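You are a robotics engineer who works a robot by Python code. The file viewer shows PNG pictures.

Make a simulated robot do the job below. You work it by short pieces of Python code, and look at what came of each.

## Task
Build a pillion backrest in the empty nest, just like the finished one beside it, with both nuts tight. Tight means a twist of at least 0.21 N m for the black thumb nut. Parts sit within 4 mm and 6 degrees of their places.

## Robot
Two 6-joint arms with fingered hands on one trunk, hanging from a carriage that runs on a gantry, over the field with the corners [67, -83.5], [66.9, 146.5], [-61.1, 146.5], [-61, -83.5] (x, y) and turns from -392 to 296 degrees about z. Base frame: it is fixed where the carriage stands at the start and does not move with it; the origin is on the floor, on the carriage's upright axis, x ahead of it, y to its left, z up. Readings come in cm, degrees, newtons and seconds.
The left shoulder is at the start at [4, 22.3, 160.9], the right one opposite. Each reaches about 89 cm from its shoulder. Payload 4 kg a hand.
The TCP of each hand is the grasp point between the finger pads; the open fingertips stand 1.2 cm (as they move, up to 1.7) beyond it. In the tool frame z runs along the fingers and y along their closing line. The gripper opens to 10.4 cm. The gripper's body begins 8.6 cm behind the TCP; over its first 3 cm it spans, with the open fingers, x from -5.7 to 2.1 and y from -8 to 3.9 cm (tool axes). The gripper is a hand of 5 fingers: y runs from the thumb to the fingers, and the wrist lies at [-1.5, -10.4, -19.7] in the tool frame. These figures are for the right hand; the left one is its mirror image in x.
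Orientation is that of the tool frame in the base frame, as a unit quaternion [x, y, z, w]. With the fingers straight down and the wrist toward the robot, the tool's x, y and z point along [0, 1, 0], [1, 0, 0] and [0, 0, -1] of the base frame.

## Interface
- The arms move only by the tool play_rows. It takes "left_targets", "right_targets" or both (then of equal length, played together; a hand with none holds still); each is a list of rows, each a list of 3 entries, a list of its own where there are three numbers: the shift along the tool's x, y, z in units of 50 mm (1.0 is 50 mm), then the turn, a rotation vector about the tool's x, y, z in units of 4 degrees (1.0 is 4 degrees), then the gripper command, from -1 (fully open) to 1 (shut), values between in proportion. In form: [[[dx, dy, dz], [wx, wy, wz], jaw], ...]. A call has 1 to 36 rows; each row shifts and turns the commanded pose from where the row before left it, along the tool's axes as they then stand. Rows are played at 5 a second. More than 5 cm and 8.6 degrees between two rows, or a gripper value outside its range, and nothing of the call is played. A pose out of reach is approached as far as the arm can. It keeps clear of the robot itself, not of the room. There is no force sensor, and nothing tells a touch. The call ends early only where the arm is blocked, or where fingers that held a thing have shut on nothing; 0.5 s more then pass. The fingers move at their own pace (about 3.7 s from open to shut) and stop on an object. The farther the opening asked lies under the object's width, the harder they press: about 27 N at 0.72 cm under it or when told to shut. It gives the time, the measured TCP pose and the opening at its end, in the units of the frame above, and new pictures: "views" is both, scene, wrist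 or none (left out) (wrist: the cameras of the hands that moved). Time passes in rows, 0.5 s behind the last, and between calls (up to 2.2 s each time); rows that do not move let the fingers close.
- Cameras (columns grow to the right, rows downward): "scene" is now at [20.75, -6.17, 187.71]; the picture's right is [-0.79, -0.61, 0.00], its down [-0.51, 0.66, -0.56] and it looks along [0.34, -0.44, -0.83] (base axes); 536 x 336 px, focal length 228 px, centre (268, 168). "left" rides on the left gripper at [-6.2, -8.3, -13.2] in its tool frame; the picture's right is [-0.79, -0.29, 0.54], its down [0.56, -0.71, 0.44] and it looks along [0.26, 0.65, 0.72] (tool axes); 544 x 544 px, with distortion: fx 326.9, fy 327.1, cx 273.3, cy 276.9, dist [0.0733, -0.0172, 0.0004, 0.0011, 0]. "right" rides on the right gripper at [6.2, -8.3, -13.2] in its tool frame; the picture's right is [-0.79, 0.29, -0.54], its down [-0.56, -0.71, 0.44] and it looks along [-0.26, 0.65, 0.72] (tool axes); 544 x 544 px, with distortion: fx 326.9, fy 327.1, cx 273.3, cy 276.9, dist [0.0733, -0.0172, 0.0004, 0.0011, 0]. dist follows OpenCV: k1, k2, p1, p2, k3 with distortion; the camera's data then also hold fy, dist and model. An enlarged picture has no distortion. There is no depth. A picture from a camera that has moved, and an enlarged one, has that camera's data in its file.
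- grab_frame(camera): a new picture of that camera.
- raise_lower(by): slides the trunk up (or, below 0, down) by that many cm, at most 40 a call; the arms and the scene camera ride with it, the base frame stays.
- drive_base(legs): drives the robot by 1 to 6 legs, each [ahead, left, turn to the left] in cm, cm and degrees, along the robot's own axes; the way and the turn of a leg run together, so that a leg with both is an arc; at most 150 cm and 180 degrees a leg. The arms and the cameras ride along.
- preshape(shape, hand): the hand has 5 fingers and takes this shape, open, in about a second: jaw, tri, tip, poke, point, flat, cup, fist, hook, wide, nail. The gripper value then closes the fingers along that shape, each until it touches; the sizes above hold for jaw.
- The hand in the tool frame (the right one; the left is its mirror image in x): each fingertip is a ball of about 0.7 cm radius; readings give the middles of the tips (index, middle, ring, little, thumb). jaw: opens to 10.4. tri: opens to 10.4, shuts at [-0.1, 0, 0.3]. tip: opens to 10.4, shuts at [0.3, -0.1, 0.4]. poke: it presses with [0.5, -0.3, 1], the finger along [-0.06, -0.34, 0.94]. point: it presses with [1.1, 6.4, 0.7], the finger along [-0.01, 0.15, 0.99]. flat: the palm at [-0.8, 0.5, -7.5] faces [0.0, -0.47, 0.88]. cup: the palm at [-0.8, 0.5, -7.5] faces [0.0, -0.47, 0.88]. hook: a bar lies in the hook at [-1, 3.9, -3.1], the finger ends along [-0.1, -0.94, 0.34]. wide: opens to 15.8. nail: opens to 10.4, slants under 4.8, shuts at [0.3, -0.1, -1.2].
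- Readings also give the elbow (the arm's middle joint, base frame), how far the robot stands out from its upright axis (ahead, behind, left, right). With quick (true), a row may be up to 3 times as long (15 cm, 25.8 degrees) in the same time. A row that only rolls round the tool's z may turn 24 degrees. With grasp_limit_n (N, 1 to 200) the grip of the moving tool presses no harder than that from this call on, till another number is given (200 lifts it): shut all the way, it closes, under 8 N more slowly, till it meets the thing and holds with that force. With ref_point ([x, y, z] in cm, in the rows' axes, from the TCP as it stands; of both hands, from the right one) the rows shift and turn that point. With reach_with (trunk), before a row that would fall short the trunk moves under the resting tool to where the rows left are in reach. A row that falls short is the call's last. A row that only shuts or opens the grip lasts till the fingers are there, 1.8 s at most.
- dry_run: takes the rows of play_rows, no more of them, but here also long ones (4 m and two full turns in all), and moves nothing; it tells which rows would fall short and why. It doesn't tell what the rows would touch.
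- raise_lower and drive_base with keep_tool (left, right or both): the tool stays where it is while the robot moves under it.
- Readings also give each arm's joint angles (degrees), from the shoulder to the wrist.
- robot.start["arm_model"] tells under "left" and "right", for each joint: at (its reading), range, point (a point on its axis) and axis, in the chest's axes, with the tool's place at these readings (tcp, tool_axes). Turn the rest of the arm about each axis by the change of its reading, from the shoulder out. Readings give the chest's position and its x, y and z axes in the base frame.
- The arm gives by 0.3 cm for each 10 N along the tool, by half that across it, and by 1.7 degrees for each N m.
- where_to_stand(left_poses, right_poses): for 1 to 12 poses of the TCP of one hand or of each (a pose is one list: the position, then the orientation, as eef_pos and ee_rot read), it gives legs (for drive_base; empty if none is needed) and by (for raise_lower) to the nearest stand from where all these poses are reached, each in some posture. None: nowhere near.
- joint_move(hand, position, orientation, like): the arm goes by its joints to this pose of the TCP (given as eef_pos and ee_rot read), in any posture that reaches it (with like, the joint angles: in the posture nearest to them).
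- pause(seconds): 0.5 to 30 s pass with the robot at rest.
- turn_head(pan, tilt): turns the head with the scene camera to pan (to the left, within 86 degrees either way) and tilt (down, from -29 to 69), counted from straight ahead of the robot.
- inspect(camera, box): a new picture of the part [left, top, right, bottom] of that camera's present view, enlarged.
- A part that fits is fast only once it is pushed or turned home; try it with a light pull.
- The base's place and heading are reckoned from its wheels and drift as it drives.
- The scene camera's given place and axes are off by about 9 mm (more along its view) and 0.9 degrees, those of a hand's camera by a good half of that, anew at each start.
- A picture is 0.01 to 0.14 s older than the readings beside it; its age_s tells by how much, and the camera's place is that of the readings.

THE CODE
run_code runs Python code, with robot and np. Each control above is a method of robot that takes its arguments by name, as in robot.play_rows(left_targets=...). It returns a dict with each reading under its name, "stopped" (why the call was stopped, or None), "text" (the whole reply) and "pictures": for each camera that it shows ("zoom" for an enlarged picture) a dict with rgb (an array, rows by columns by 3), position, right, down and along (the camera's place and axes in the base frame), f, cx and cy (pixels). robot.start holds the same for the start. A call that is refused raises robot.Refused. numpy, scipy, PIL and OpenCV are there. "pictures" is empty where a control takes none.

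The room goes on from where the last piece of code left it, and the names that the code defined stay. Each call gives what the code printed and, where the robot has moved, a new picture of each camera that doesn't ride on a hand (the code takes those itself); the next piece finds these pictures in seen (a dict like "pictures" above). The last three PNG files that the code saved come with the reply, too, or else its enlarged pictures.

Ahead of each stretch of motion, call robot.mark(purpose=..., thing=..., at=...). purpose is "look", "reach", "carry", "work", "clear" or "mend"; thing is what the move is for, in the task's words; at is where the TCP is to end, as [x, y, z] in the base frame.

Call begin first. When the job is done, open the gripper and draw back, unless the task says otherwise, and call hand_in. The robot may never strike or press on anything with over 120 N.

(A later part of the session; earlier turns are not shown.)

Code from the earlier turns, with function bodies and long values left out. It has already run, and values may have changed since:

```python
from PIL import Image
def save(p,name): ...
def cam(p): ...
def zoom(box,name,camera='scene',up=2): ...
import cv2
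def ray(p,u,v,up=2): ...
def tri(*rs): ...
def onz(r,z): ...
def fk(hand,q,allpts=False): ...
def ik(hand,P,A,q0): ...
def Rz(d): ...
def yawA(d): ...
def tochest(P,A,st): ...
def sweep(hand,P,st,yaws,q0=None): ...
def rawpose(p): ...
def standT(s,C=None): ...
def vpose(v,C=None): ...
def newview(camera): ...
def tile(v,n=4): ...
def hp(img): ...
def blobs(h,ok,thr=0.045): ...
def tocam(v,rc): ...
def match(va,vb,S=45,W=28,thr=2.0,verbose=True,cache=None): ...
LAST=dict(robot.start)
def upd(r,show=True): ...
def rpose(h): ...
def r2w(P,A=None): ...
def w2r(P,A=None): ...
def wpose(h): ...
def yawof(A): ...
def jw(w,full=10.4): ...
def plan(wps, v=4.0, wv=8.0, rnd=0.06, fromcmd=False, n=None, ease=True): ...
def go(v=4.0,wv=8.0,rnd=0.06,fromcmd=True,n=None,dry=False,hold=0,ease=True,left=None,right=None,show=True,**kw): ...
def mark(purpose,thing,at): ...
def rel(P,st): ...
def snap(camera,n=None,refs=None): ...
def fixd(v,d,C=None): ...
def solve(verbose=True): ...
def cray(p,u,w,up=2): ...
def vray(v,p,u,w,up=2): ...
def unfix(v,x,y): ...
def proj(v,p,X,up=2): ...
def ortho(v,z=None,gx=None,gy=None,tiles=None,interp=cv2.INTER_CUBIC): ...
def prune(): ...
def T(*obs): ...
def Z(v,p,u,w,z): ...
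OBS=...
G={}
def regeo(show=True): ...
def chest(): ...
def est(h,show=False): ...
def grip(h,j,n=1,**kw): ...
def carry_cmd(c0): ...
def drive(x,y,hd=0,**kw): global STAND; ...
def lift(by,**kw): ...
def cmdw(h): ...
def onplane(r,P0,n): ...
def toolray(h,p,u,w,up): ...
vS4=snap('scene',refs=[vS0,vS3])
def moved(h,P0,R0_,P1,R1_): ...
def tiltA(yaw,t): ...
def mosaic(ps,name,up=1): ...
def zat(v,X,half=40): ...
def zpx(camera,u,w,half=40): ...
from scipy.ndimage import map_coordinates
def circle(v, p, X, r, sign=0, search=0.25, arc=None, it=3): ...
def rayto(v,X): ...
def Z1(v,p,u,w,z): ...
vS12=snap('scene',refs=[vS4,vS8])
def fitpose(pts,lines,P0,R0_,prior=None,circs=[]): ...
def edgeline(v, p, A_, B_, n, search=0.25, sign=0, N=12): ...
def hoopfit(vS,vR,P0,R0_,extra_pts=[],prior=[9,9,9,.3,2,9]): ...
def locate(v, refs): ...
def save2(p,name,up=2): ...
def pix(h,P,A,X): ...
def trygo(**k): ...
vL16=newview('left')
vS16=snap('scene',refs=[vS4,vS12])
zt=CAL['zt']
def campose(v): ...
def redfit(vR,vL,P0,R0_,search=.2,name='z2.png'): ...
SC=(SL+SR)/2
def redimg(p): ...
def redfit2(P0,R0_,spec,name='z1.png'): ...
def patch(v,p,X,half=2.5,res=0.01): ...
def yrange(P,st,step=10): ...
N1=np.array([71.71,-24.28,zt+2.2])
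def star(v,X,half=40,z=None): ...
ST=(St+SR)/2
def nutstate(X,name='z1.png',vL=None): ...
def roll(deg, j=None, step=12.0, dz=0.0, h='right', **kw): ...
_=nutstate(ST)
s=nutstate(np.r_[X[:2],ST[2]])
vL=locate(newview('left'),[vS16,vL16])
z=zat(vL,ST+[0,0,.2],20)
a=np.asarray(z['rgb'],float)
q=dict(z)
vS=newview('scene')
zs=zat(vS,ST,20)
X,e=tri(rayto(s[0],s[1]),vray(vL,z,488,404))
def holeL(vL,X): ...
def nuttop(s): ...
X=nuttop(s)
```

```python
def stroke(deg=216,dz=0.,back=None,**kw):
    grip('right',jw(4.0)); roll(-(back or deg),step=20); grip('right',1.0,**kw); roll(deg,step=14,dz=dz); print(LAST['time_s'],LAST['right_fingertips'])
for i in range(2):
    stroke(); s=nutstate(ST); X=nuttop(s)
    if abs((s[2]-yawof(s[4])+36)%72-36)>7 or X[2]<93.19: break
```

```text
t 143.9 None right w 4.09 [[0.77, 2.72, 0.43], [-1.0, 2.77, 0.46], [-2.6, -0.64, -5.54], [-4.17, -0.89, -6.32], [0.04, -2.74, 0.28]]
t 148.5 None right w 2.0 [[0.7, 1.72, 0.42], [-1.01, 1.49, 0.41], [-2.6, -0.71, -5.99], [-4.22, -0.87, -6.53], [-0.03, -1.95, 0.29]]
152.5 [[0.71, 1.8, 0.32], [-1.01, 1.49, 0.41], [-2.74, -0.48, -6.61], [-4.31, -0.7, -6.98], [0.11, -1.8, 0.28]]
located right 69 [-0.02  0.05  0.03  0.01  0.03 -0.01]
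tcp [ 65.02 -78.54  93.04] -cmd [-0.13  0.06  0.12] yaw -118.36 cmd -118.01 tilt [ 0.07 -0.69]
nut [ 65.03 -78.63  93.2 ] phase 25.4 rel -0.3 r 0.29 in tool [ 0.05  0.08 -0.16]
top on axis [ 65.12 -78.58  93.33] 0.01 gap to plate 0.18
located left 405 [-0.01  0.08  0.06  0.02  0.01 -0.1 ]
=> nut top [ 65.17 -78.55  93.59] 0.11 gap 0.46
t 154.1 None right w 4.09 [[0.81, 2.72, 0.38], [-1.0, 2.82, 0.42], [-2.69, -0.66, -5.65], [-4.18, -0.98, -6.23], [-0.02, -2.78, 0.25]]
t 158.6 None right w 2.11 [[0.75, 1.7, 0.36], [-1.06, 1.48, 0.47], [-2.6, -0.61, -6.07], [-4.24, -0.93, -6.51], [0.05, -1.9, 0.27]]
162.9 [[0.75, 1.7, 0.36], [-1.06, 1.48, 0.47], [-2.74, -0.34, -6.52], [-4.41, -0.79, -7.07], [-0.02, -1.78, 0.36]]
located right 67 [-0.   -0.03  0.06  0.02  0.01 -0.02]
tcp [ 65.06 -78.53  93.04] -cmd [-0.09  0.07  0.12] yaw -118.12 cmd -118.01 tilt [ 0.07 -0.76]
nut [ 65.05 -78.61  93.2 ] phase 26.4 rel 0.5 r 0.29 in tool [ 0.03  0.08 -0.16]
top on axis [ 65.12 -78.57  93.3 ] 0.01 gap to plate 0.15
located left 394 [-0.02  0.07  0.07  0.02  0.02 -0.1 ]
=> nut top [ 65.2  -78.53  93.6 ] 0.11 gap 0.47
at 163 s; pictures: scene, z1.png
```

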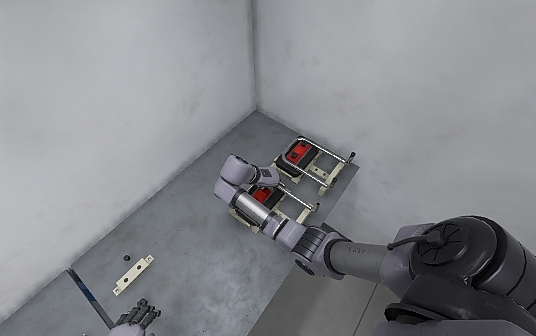

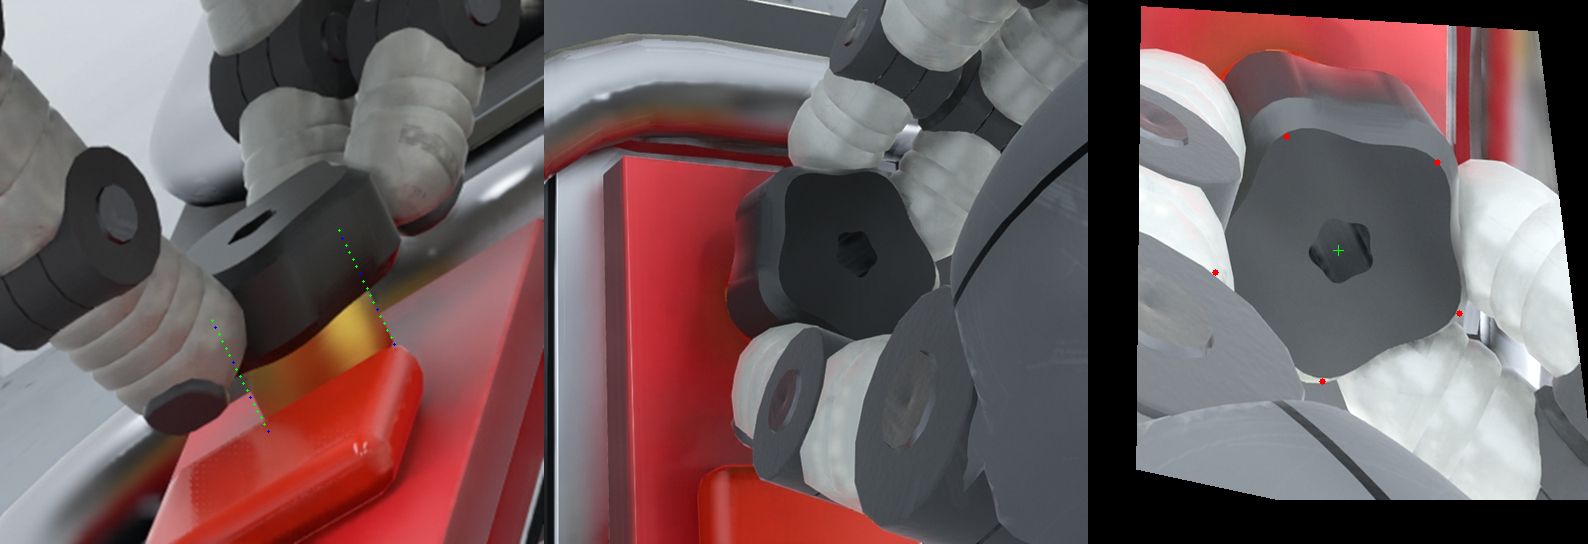

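```python
def nuttop(s):
    vR=s[0]; Xa=s[3]+s[4]@[0,0,-.16]; vL=locate(newview('left'),[vS16])
    z=zat(vL,Xa,22); g=cv2.GaussianBlur(np.asarray(z['rgb'],np.float32).mean(2),(0,0),1.2); u,w=proj(vL,z,Xa,1)[0]
    bh=cv2.morphologyEx(g,cv2.MORPH_BLACKHAT,np.ones((21,21),np.uint8)); yy,xx=np.mgrid[:544,:544]; win=np.hypot(xx-u,yy-w)<50; w2=np.hypot(xx-u,yy-w)<18
    n,lab,st_,cen=cv2.connectedComponentsWithStats(((bh>.5*bh[w2].max())&win).astype(np.uint8))
    c=[tri(rayto(vR,s[1]),vray(vL,z,cen[k][0]+.5,cen[k][1]+.5,1))+(k,) for k in range(1,n) if st_[k,4]>150]
    X,e,k=min(c,key=lambda t:t[1]+.2*np.linalg.norm(t[0]-Xa)); print('=> nut top',X,'%.2f'%e,st_[k,4],'gap %.2f'%(X[2]-93.13))
    im=np.asarray(z['rgb'],np.uint8).copy(); cv2.circle(im,(int(cen[k][0]),int(cen[k][1])),2,(0,255,0),-1); Image.fromarray(im).save('z3.png'); return X
X=nuttop(s)
```

```text
located left 399 [-0.02  0.07  0.07  0.02  0.02 -0.1 ]
=> nut top [ 65.09 -78.59  93.24] 0.02 399 gap 0.11
at 163 s; pictures: z3.png
```

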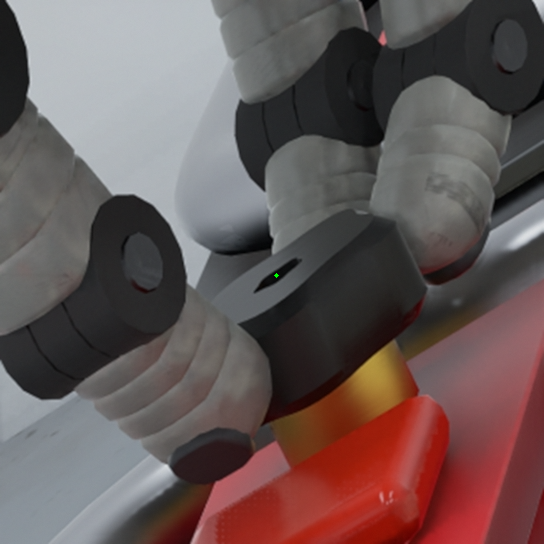

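```python
def lag(zt_=None):
    v=newview('right'); P,A=campose(v); X=P+A@[.03,.03,-.16]; C_,ph,r_,pt=star(v,X); rel=(ph-yawof(A)+36)%72-36
    Pc,Ac=cmdw('right'); print('  yaw cmd %.1f meas-cmd %.2f phase %.1f rel %.1f r %.2f'%(yawof(Ac),yawof(r2w(*est('right'))[1])-yawof(Ac),ph,rel,r_),'w',LAST['right_width'],[LAST['right_fingertips'][i] for i in(0,1,4)]); return rel,ph
stroke(108); rel,ph=lag()
for d_ in(54,54):
    if abs(rel)>7: break
    roll(d_,step=12); rel,ph=lag()
s=nutstate(ST)
if yawof(s[4])<-100: X=nuttop(s)
```

```text
t 164.4 None right w 4.08 [[0.84, 2.74, 0.41], [-1.03, 2.72, 0.38], [-2.64, -0.7, -5.59], [-4.18, -0.94, -6.36], [0.03, -2.81, 0.29]]
t 168.5 None right w 2.07 [[0.69, 1.65, 0.45], [-0.97, 1.47, 0.37], [-2.62, -0.69, -5.97], [-4.16, -1.01, -6.56], [-0.01, -1.92, 0.28]]
171.0 [[0.69, 1.65, 0.45], [-1.0, 1.48, 0.36], [-2.67, -0.41, -6.63], [-4.29, -0.69, -7.16], [0.07, -1.87, 0.26]]
  yaw cmd -118.0 meas-cmd -0.36 phase -1.1 rel -26.7 r 0.28 w 1.92 [[0.69, 1.65, 0.45], [-1.0, 1.48, 0.36], [0.07, -1.87, 0.26]]
located right 66 [-0.03  0.1  -0.03  0.01  0.08 -0.07]
tcp [ 65.   -78.64  93.06] -cmd [-0.15 -0.04  0.14] yaw -118.39 cmd -118.01 tilt [ 0.01 -0.97]
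nut [ 65.1  -78.6   93.22] phase -0.8 rel -26.4 r 0.28 in tool [ 0.07 -0.08 -0.16]
top on axis [ 65.12 -78.58  93.26] 0.01 gap to plate 0.11
located left 374 [-0.02  0.06  0.07  0.02  0.02 -0.1 ]
=> nut top [ 65.1  -78.59  93.2 ] 0.02 404 gap 0.07
at 171 s; pictures: scene, z1.png, z3.png
```

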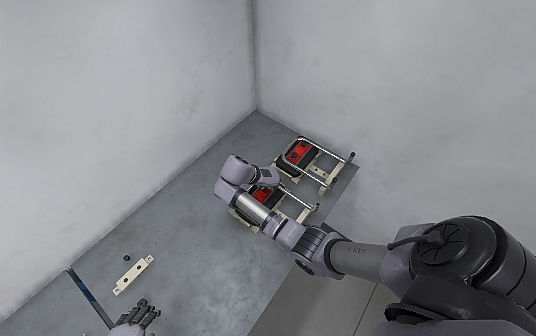

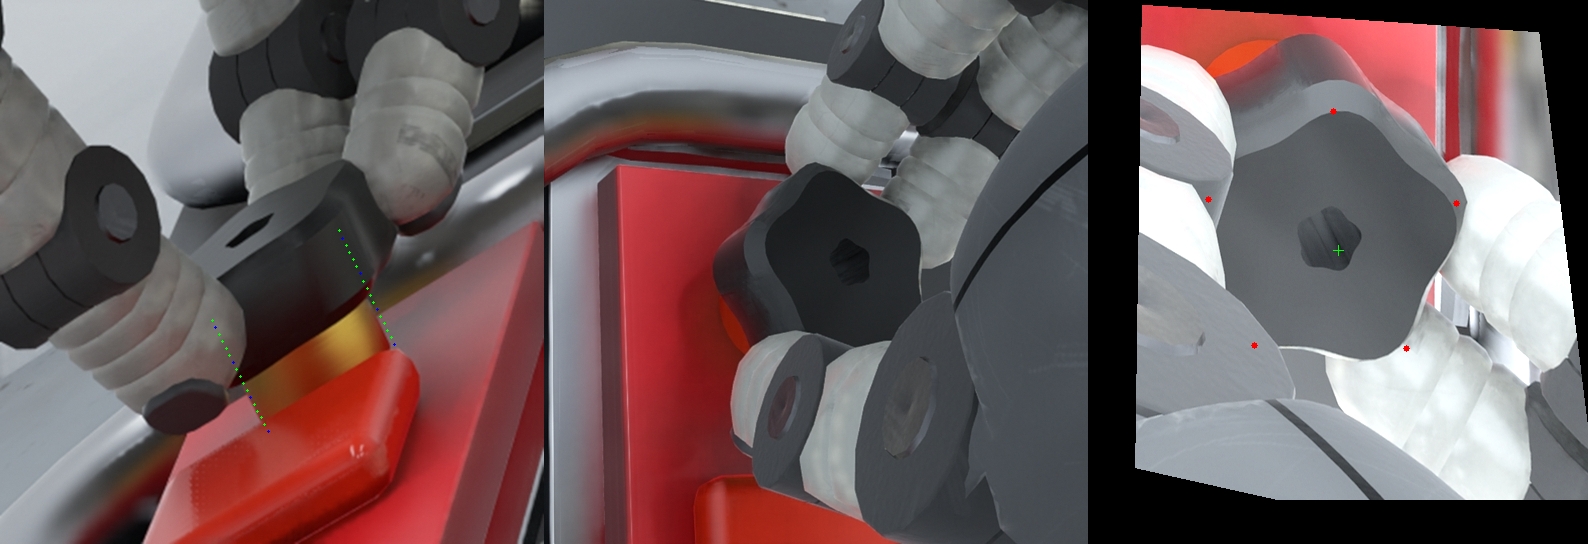

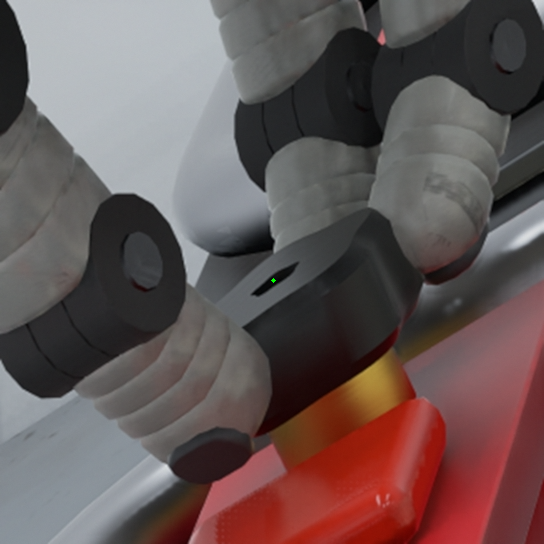

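```python
def wrap72(a): return (a+36)%72-36
grip('right',jw(4.0)); roll(-216,step=20); lag(); grip('right',1.0); r0,_=lag()
for d_ in(72,48,48,48):
    roll(d_,step=12); rel,ph=lag()
    if abs(wrap72(rel-r0))>8: break
s=nutstate(ST)
if yawof(s[4])<-100: X=nuttop(s)
```

```text
t 172.7 None right w 4.11 [[0.76, 2.68, 0.4], [-0.95, 2.77, 0.35], [-2.6, -0.67, -5.59], [-4.17, -0.94, -6.24], [0.02, -2.95, 0.3]]
  yaw cmd 98.0 meas-cmd -0.14 phase -8.2 rel -33.9 r 0.31 w 4.12 [[0.76, 2.68, 0.4], [-0.95, 2.77, 0.35], [0.02, -2.95, 0.3]]
t 177.5 None right w 2.09 [[0.66, 1.8, 0.42], [-1.03, 1.47, 0.41], [-2.66, -0.7, -6.07], [-4.23, -0.9, -6.64], [-0.09, -1.9, 0.24]]
  yaw cmd 98.0 meas-cmd -0.35 phase -5.2 rel -30.8 r 0.29 w 2.09 [[0.66, 1.8, 0.42], [-1.03, 1.47, 0.41], [-0.09, -1.9, 0.24]]
  yaw cmd 26.0 meas-cmd -0.20 phase -5.5 rel -31.2 r 0.31 w 2.05 [[0.64, 1.7, 0.4], [-1.11, 1.55, 0.33], [-0.14, -1.78, 0.28]]
  yaw cmd -22.0 meas-cmd -0.17 phase 17.1 rel -32.7 r 0.31 w 2.14 [[0.68, 1.81, 0.3], [-1.11, 1.55, 0.33], [-0.02, -1.81, 0.16]]
  yaw cmd -70.0 meas-cmd -0.35 phase -31.3 rel -32.9 r 0.30 w 2.14 [[0.68, 1.81, 0.3], [-1.11, 1.55, 0.33], [-0.02, -1.81, 0.16]]
  yaw cmd -118.0 meas-cmd -0.35 phase -1.6 rel -27.2 r 0.28 w 2.14 [[0.67, 1.73, 0.37], [-1.11, 1.55, 0.33], [-0.08, -1.79, 0.22]]
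located right 64 [ 0.06  0.01 -0.06 -0.    0.03 -0.01]
tcp [ 65.17 -78.54  92.99] -cmd [0.02 0.06 0.07] yaw -118.41 cmd -118.01 tilt [ 0.25 -0.63]
nut [ 65.25 -78.65  93.15] phase -1.4 rel -27.0 r 0.27 in tool [ 0.12  0.06 -0.16]
top on axis [ 65.14 -78.63  93.04] 0.06 gap to plate -0.11
located left 389 [-0.01 -0.01 -0.01 -0.05 -0.1  -0.09]
=> nut top [ 65.24 -78.58  93.15] 0.02 414 gap 0.02
at 184 s; pictures: scene, z1.png, z3.png
```

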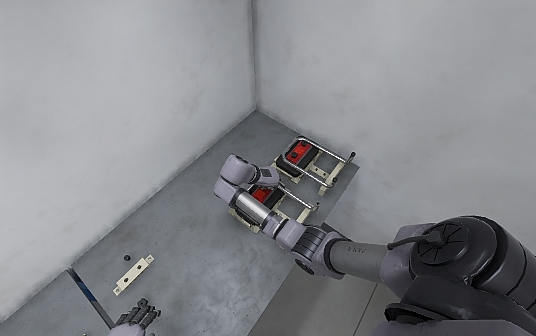

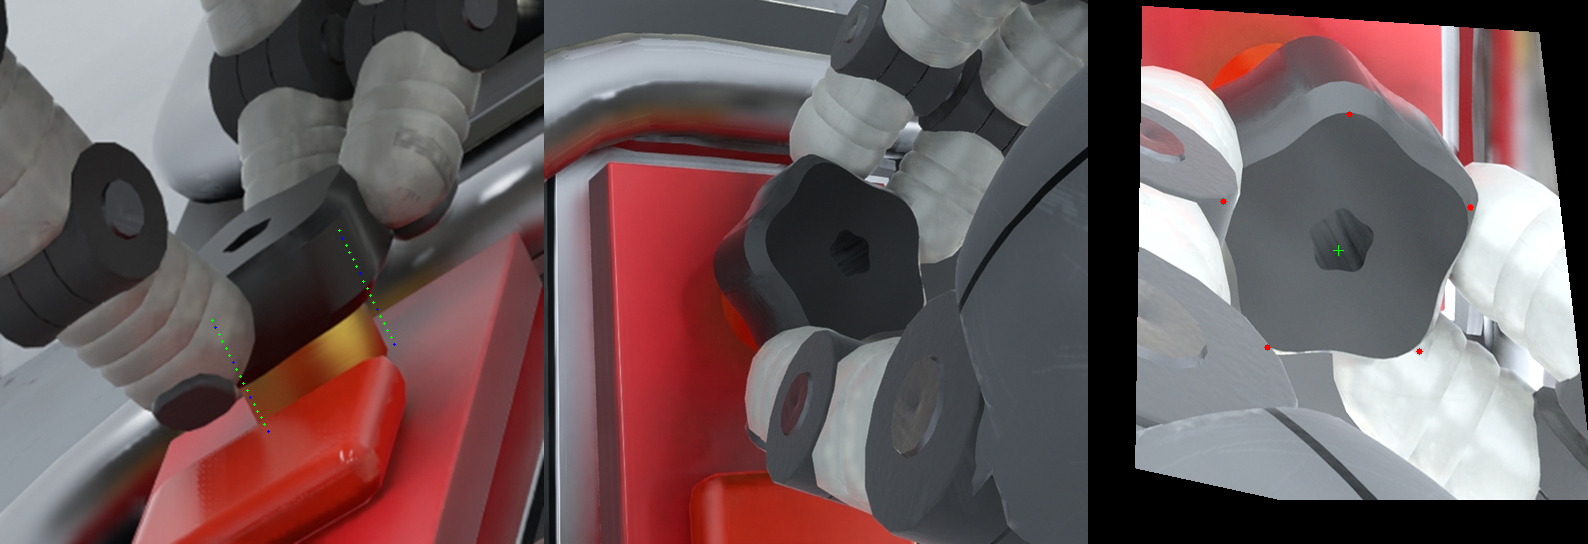

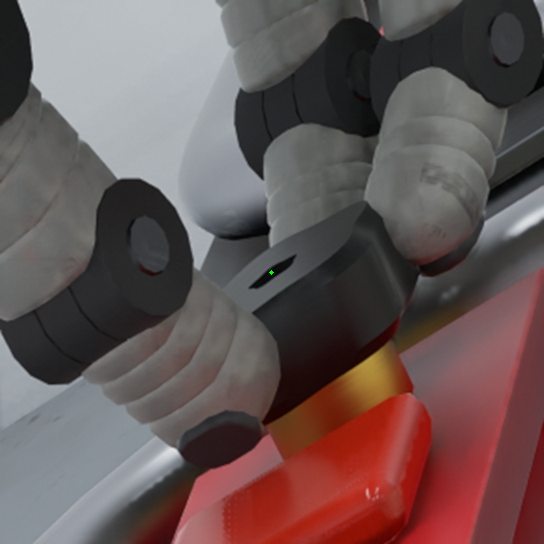

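```python
from scipy.optimize import minimize
_star0=star
def star(v,X,half=40,z=None):
    z=z or zat(v,X,half); C_,ph,r_,_=_star0(v,X,z=z); pt=patch(v,z,C_)
    g=np.log(cv2.GaussianBlur(pt['rgb'].astype(np.float32).mean(2),(0,0),1.5)+5); gm=np.hypot(*np.gradient(g)); gm=cv2.GaussianBlur(np.minimum(gm,.012),(0,0),1.5)
    th=np.radians(np.arange(0,360,2.))
    def cur(x,k=0):
        c=np.cos(5*(th-np.radians(x[2]))); r=x[3]*(np.minimum(1.255+.135*c,1.305+.01*c)*100 if k==0 else (30.8+3.0*c))
        return 250+x[0]-r*np.cos(th),250+x[1]-r*np.sin(th)
    f=lambda x:-map_coordinates(gm,cur(x),order=1).mean()-.3*map_coordinates(gm,cur(x,1),order=1).mean()
    best=min((minimize(f,[0,0,ph+d,1],method='Nelder-Mead',options={'initial_simplex':np.array([0,0,ph+d,1.])+np.r_[np.zeros((1,4)),np.diag([2,2,3,.02])],'xatol':.02,'fatol':1e-7}) for d in(-10,-5,0,5)),key=lambda r:r.fun); x=best.x
    for a,b in np.array(cur(x)).T[::3]: cv2.circle(pt['rgb'],(int(b),int(a)),1,(255,255,0),-1)
    return C_-np.array([x[0],x[1],0])*.01,wrap72(x[2]),x[3],pt
lag()
grip('right',jw(4.0)); roll(-184,step=20); lag(); grip('right',1.0); r0,_=lag()
for d_ in(40,30,30,30,30):
    roll(d_,step=10); rel,ph=lag()
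    if abs(wrap72(rel-r0))>7: break
s=nutstate(ST)
```

```text
yaw cmd -118.0 meas-cmd -0.35 phase -4.5 rel -30.1 r 0.96 w 2.14 [[0.67, 1.73, 0.37], [-1.11, 1.55, 0.33], [-0.08, -1.79, 0.22]]
t 186.6 None right w 4.15 [[0.75, 2.73, 0.37], [-1.0, 2.76, 0.54], [-2.62, -0.76, -5.49], [-4.14, -0.95, -6.2], [0.01, -2.83, 0.27]]
  yaw cmd 66.0 meas-cmd -0.19 phase -3.9 rel 2.4 r 0.96 w 4.16 [[0.75, 2.73, 0.37], [-1.0, 2.76, 0.54], [0.01, -2.83, 0.27]]
t 191.4 None right w 2.25 [[0.64, 1.7, 0.27], [-1.03, 1.58, 0.37], [-2.65, -0.73, -5.92], [-4.22, -0.91, -6.62], [0.02, -1.94, 0.29]]
  yaw cmd 66.0 meas-cmd -0.44 phase 0.4 rel 6.8 r 0.97 w 2.25 [[0.64, 1.7, 0.27], [-1.03, 1.58, 0.37], [0.02, -1.94, 0.29]]
  yaw cmd 26.0 meas-cmd -0.14 phase 32.9 rel 7.0 r 0.97 w 2.04 [[0.68, 1.81, 0.41], [-1.03, 1.58, 0.37], [-0.01, -1.8, 0.23]]
  yaw cmd -4.0 meas-cmd -0.21 phase 2.0 rel 6.2 r 0.96 w 2.04 [[0.68, 1.81, 0.41], [-1.03, 1.58, 0.37], [-0.01, -1.8, 0.23]]
  yaw cmd -34.0 meas-cmd -0.16 phase -27.9 rel 6.4 r 0.96 w 2.04 [[0.71, 1.72, 0.47], [-1.03, 1.58, 0.37], [-0.11, -1.85, 0.29]]
  yaw cmd -64.0 meas-cmd 0.06 phase 23.7 rel 15.8 r 0.97 w 2.01 [[0.72, 1.69, 0.34], [-1.03, 1.58, 0.37], [-0.19, -1.77, 0.25]]
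located right 371 [-0.03  0.06  0.05 -0.03 -0.16 -0.02]
tcp [ 65.14 -78.59  93.09] -cmd [-0.01  0.01  0.17] yaw -64.00 cmd -64.01 tilt [ 0.26 -0.88]
nut [ 65.2  -78.49  93.25] phase 23.8 rel 15.8 r 0.96 in tool [ 0.1  -0.06 -0.16]
top on axis [ 65.15 -78.58  93.13] 0.04 gap to plate -0.02
at 196 s; pictures: scene, z1.png
```

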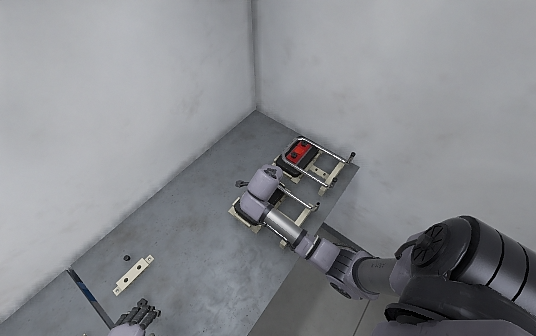

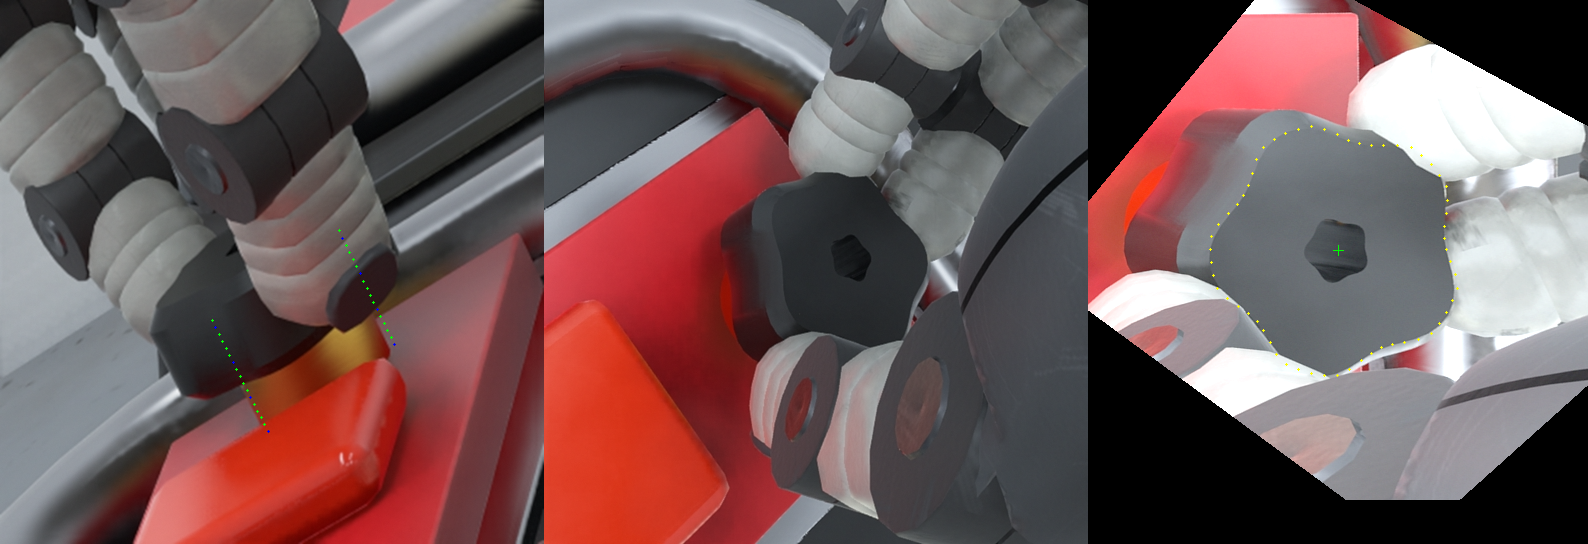

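```python
def lag2():
    v=locate(newview('right'),[vS16,vS12]); P,A=campose(v); X=P+A@[.03,.03,-.1]; C_,ph,r_,pt=star(v,X); rel=wrap72(ph-yawof(A))
    Pc,Ac=cmdw('right'); print('  yaw cmd %.1f meas-cmd %.2f (est %.2f) phase %.1f rel %.1f'%(yawof(Ac),yawof(A)-yawof(Ac),yawof(r2w(*est('right'))[1])-yawof(Ac),ph,rel),'w',LAST['right_width'],[LAST['right_fingertips'][i] for i in(0,1,4)],P-Pc,A[:2,2]*57.3); return rel,ph,pt
mark('work','black thumb nut',ST+[0,0,.8])
grip('right',1.0,grasp_limit_n=24)
roll(15); a=lag2()
roll(15); b=lag2()
mosaic([a[2],b[2]],'z1.png')
```

```text
t 197.2 None right w 1.71 [[0.68, 1.62, 0.46], [-1.07, 1.46, 0.49], [-2.71, -0.49, -6.51], [-4.31, -0.71, -7.15], [-0.19, -1.77, 0.25]]
located right 288 [-0.09  0.03 -0.13  0.11 -0.07 -0.24]
  yaw cmd -79.0 meas-cmd 0.22 (est 0.06) phase 8.9 rel 15.7 w 1.67 [[0.68, 1.62, 0.46], [-1.07, 1.46, 0.49], [-0.19, -1.77, 0.25]] [-0.03 -0.03  0.18] [ 0.33 -0.71]
located right 139 [-0.05 -0.01  0.06  0.01 -0.04 -0.11]
  yaw cmd -94.0 meas-cmd 0.53 (est 0.46) phase -5.1 rel 16.3 w 1.64 [[0.68, 1.62, 0.46], [-1.07, 1.46, 0.49], [-0.19, -1.77, 0.25]] [-0.04 -0.    0.18] [ 0.4  -0.74]
at 199 s; pictures: scene, z1.png
```

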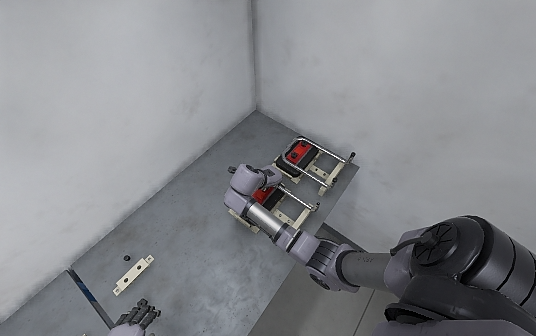

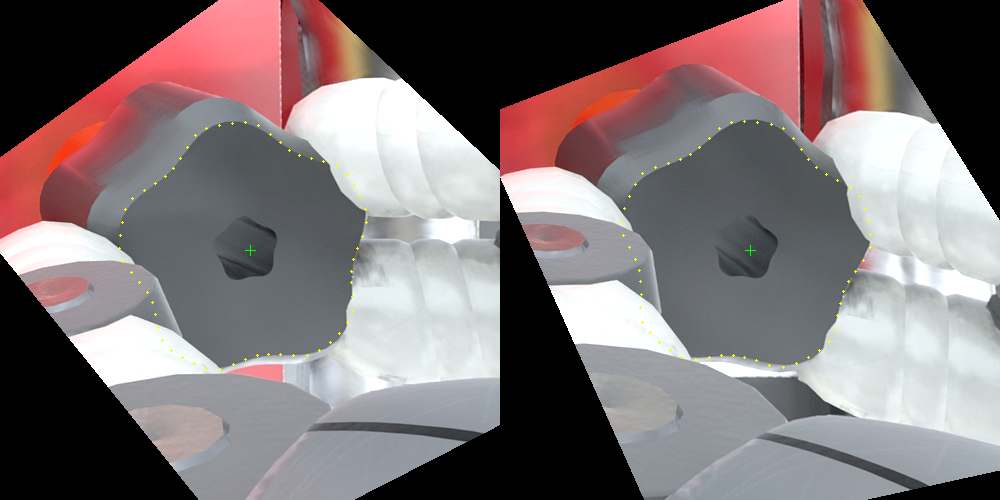

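```python
mark('clear','black thumb nut',ST+[0,0,5])
grip('right',jw(4.2)); a=lag2(); s=nutstate(ST)
```

```text
t 200.6 None right w 4.25 [[0.75, 2.75, 0.39], [-0.94, 2.84, 0.35], [-2.61, -0.7, -5.52], [-4.12, -0.97, -6.28], [0.0, -2.84, 0.39]]
located right 145 [-0.15  0.08  0.02 -0.04  0.11 -0.05]
  yaw cmd -94.0 meas-cmd -0.17 (est -0.14) phase -4.1 rel 18.0 w 4.25 [[0.75, 2.75, 0.39], [-0.94, 2.84, 0.35], [0.0, -2.84, 0.39]] [-0.04 -0.03  0.2 ] [ 0.36 -0.76]
located right 148 [-0.15  0.08  0.02 -0.04  0.11 -0.05]
tcp [ 65.11 -78.63  93.12] -cmd [-0.04 -0.03  0.2 ] yaw -94.17 cmd -94.01 tilt [ 0.35 -0.77]
nut [ 65.25 -78.5   93.28] phase -4.2 rel 18.0 r 0.96 in tool [ 0.13 -0.14 -0.16]
top on axis [ 65.14 -78.59  93.09] 0.03 gap to plate -0.06
at 201 s; pictures: scene, z1.png
```

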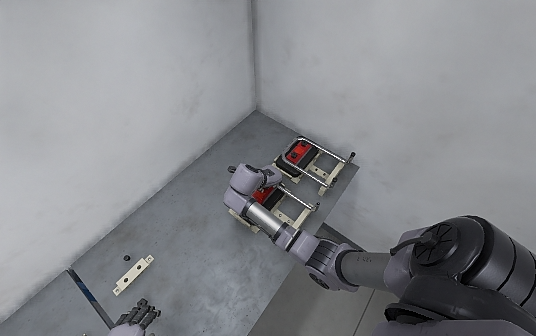

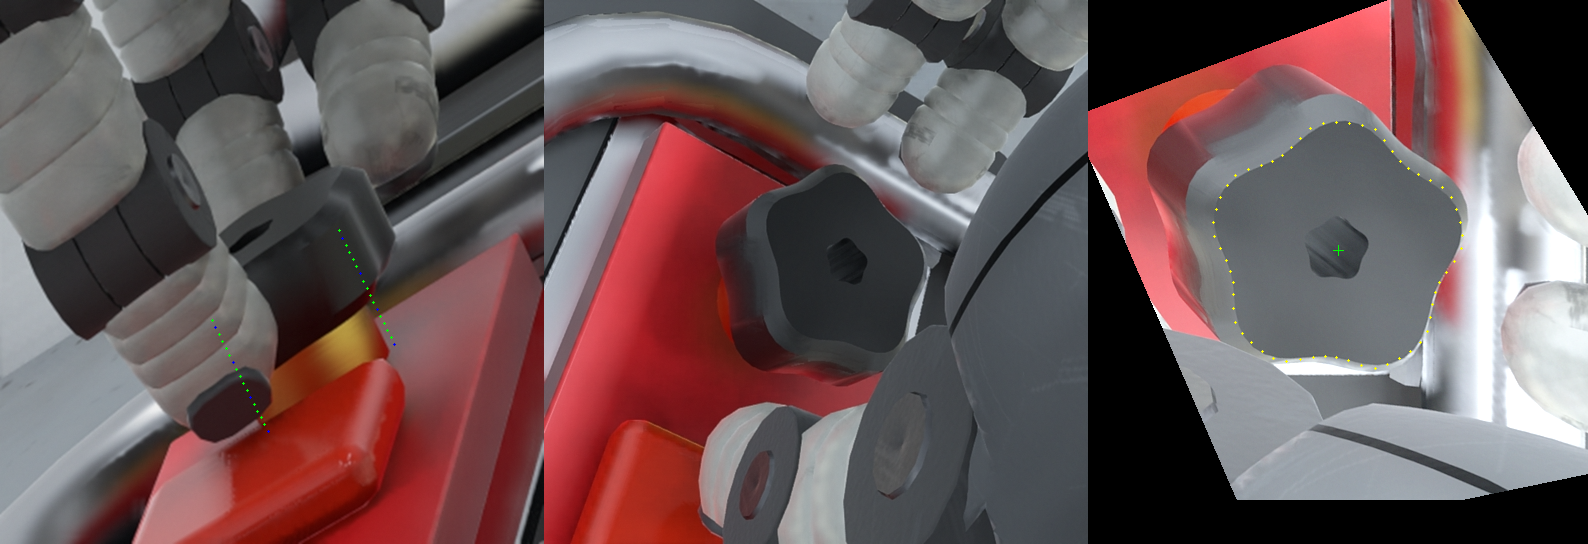

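```python
for st in[(20,-36,149,0),(20,-36,150,0),(20,-34,149,0),(19,-36,149,0),(21,-36,151,0)]: print(st,yrange([65.2,-70.6,93.1],st,4),yrange([65.2,-70.6,95.2],st,4))
lift(150-chest()[0][2])
P,A=cmdw('right'); c0=chest()[0]; off=np.array([20,-9,c0[2]])-c0
mark('reach','black thumb nut',N1)
trygo(right=[(P+[4,15,-1],yawA(-20),jw(4.2)),(N1+[0,0,4.5]-off,yawA(27),jw(4.2))],wv=8.4,show=False)
vS30=newview('scene'); s30=zat(vS30,SC,25); save2(s30,'z1.png'); vL30=locate(newview('left'),[vS16,vL16]); l30=zat(vL30,SC,40); save2(l30,'z2.png'); locate(vS30,[vS16])
drive(20,-9)
vR31=locate(newview('right'),[vS16,vS4]); vL31=newview('left')
C_,ph,r_,pt=star(vR31,N1); print(C_,ph,r_)
mosaic([vL31['full'],vR31['full'],pt],'r.png'); print(campose(vR31)[0],cmdw('right')[0])
```

```text
(20, -36, 149, 0) [128, -148] [116, -136]
(20, -36, 150, 0) [156, -168] [120, -140]
(20, -34, 149, 0) [144, -156] [116, -136]
(19, -36, 149, 0) [156, -168] [116, -136]
(21, -36, 151, 0) [156, -168] [120, -144]
t 202.0 stopped None
  left world [ 60.86 -25.74 104.94] yaw -57.8 z [ 11.38 -18.37] w 3.7 q [-7.2, 4.3, 0.0, 118.1, 52.3, -74.7, -53.5]
  right world [ 65.29 -78.53 100.04] yaw -94.0 z [ 0.32 -0.7 ] w 4.25 q [12.5, 2.8, 0.0, 80.8, -35.1, -94.8, 91.5]
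  base [18.89, -38.93, 0.3] chest [18.88, -38.92, 149.97]
located left 646 [ 0.06 -0.01  0.08  0.04 -0.01 -0.02]
located scene 982 [ 0. -0. -0. -0.  0. -0.]
t 208.4 stopped None
  left world [ 61.95   4.29 104.94] yaw -58.0 z [ 11.37 -18.38] w 3.7 q [-7.2, 4.3, 0.0, 118.1, 52.3, -74.7, -53.5]
  right world [ 71.68 -24.29  91.68] yaw 26.7 z [-0.07 -0.77] w 4.25 q [8.5, -9.1, 0.0, 80.5, 7.9, -56.1, -30.5]
  base [20.11, -8.45, 0.2] chest [19.96, -8.79, 149.86]
located right 214 [ 0.01  0.01 -0.02  0.01 -0.01  0.01]
[ 71.73 -24.29  87.23] 28.558946102443613 0.9797380294539821
[ 71.73 -24.34  91.63] [ 71.69 -24.19  91.73]
at 208 s; pictures: scene, z1.png, z2.png, r.png
```

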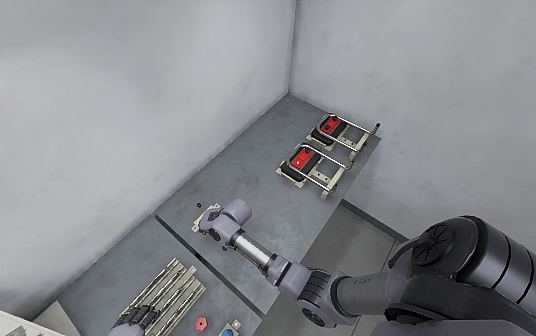

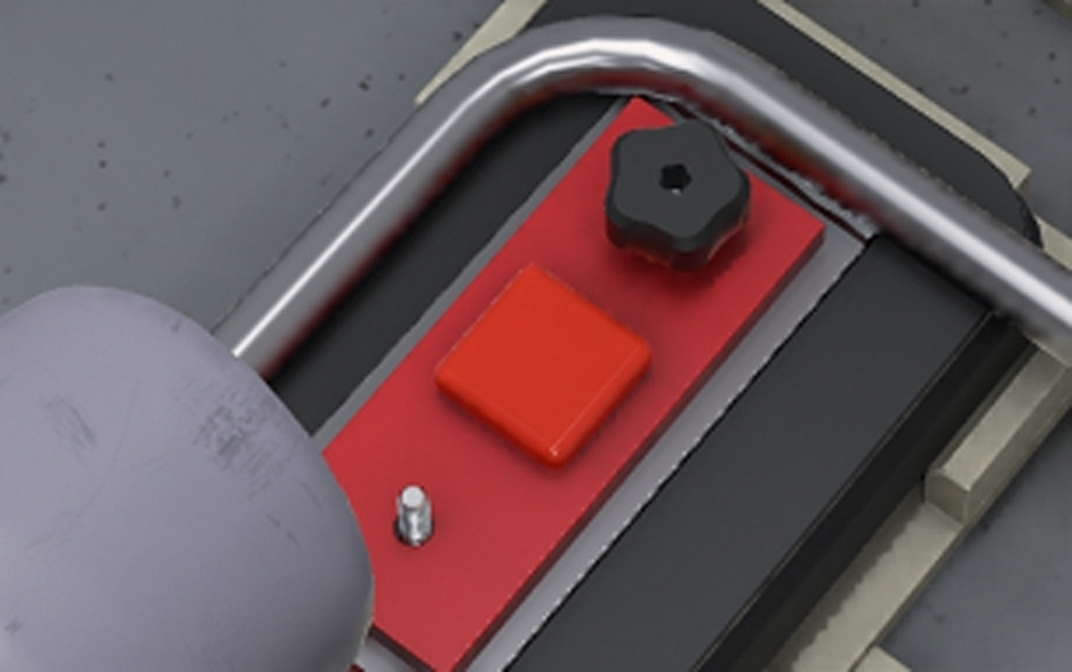

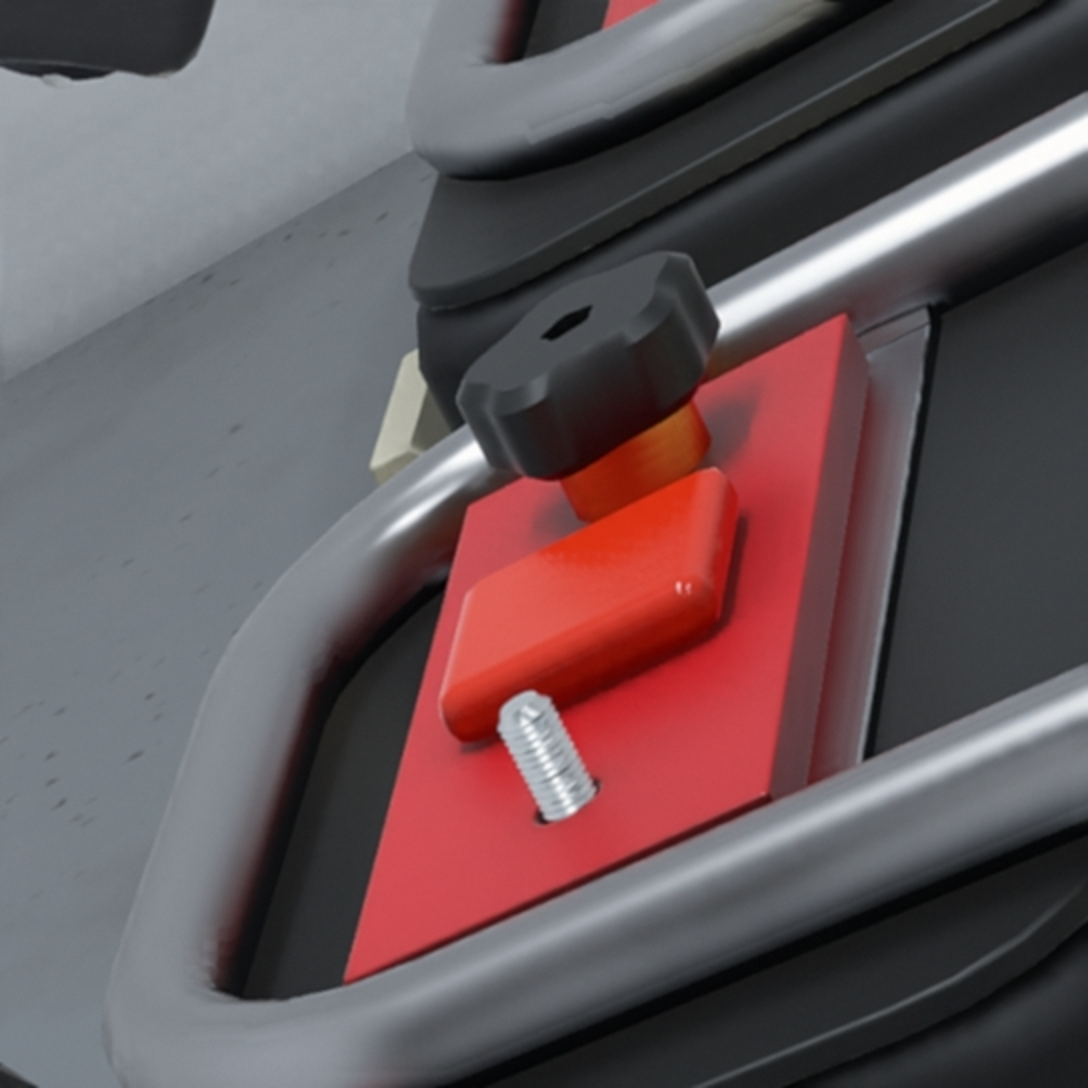

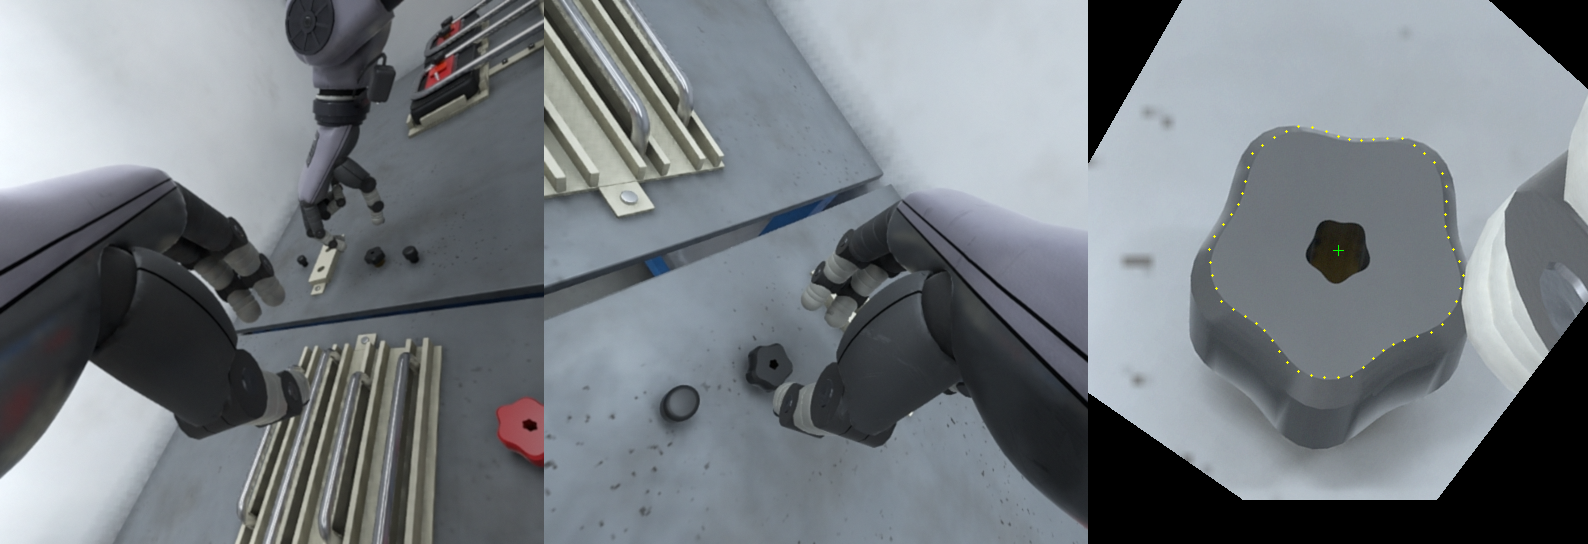

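```python
OBS['SL']=[(vS30,s30,413,495),(vL30,l30,523,701)]; OBS['NR']=[(vS30,s30,675,177),(vL30,l30,567,323)]; print(T(*OBS['SL']),T(*OBS['NR'])); regeo(False); SL=G['SL'].copy()
for st in[(18,-35,149.9,0),(17.5,-35,149.9,0)]: print(st,yrange([65.2,-70.6,93.0],st,4),yrange([65.2,-70.6,95.5],st,4))
bias=campose(vR31)[0]-cmdw('right')[0]
A=yawA(28.5); Pg=np.r_[C_[:2],zt+2.0]-bias*.8
trygo(right=[(Pg+[0,0,2],A,jw(4.2)),(Pg,A,jw(4.2))],v=1.3,show=False)
vR=newview('right'); C2,ph,r_,pt=star(vR,N1); print(C2,ph,r_)
assert np.linalg.norm(C2-C_)<.3
grip('right',1.0,grasp_limit_n=12)
vR32=locate(newview('right'),[vS16,vR31]); C3,ph,r_,pt=star(vR32,N1); P,A=campose(vR32); NT=A.T@(C3-P); print(C3,ph,r_,NT)
mosaic([zat(vL31,N1-[0,0,.5],22),zat(vR32,N1,70),pt],'z1.png')
```

```text
(array([ 65.19, -70.66,  92.2 ]), np.float64(0.03)) (array([ 65.19, -78.64,  93.11]), np.float64(0.01))
(18, -35, 149.9, 0) [128, -164] [156, -156]
(17.5, -35, 149.9, 0) [120, -160] [148, -168]
[ 71.73 -24.18  87.23] 30.18516290106723 0.9752078564842129
t 212.9 None right w 1.87 [[0.79, 1.45, 0.35], [-0.96, 1.27, 0.38], [-2.6, -0.69, -6.07], [-4.2, -1.01, -6.57], [-0.09, -1.94, 0.27]]
located right 83 [ 0.06  0.09 -0.05  0.01 -0.09 -0.01]
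[ 71.57 -24.33  87.23] 32.072009915614075 0.9849430392506879 [ 0.13 -0.16 -0.23]
at 213 s; pictures: scene, z1.png
```

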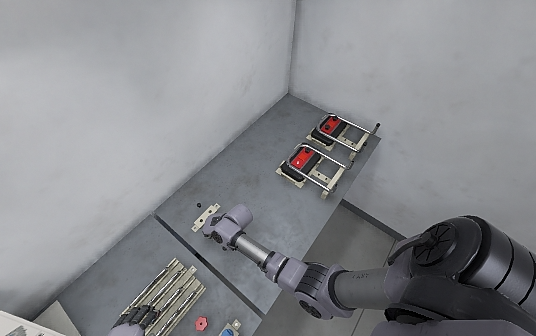

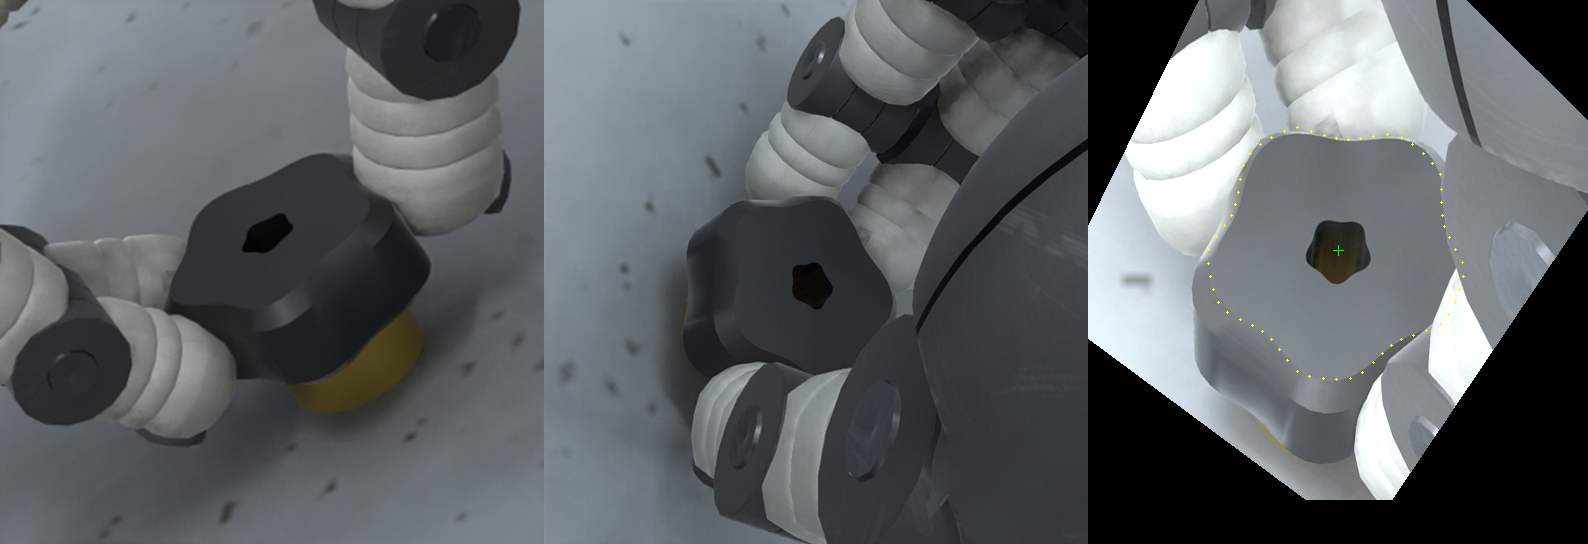

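```python
P,A=cmdw('right'); c0=chest()[0]; off=np.array([18.7,-35,c0[2]])-c0
mark('carry','black thumb nut',SL+[0,0,1.2])
A2=yawA(132); P2=SL+[0,0,3.3]-A2@np.r_[NT[:2],0]
trygo(right=[(P+[0,0,3.5],A,1),(P+[-1,-4,7],yawA(50),1),(P2-off,A2,1)],v=[1.5,4,4],rnd=.04,show=False)
print(LAST['right_fingertips'],LAST['right_width'])
assert LAST['right_width']>1.6
drive(18.7,-35)
vR33=locate(newview('right'),[vS16,vS12]); VL=vL33=locate(newview('left'),[vS16,vL16]); P,A=campose(vR33); print(P,A[:,2]*57.3,yawof(A),cmdw('right')[0])
X=P+A@NT; C3,ph,r_,pt=star(vR33,X); print(C3,ph,r_,A.T@(C3-P))
l33=zat(vL33,SL+[0,0,1.5],22); save2(l33,'z1.png'); r33=zat(vR33,X-[0,0,1.5],70); save2(r33,'z2.png'); vS33=newview('scene'); s33=zat(vS33,SL+[0,0,1],15); save2(s33,'z3.png')
```

```text
[[0.79, 1.45, 0.35], [-0.96, 1.27, 0.38], [-2.74, -0.45, -6.43], [-4.25, -0.76, -7.11], [-0.09, -1.94, 0.27]] 1.99
t 219.3 stopped None
  left world [ 60.82 -21.87 104.94] yaw -57.8 z [ 11.36 -18.27] w 3.7 q [-7.2, 4.3, 0.0, 118.1, 52.3, -74.7, -53.5]
  right world [ 65.37 -70.5   95.72] yaw 131.8 z [ 0.01 -0.98] w 1.99 q [35.6, 14.4, 0.0, 46.5, 34.7, -111.6, -138.2]
  base [18.82, -34.81, 0.7] chest [18.67, -35.07, 149.9]
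located right 109 [-0.08  0.08  0.    0.06 -0.05 -0.01]
located left 835 [-0.08  0.09  0.03  0.05  0.05 -0.1 ]
[ 65.24 -70.48  95.66] [ -0.01  -0.89 -57.29] 131.88144738825343 [ 65.24 -70.47  95.51]
[ 65.24 -70.68  95.89] -9.612801070489123 0.9768130944262692 [ 0.14 -0.15 -0.23]
at 219 s; pictures: scene, z1.png, z2.png, z3.png
```

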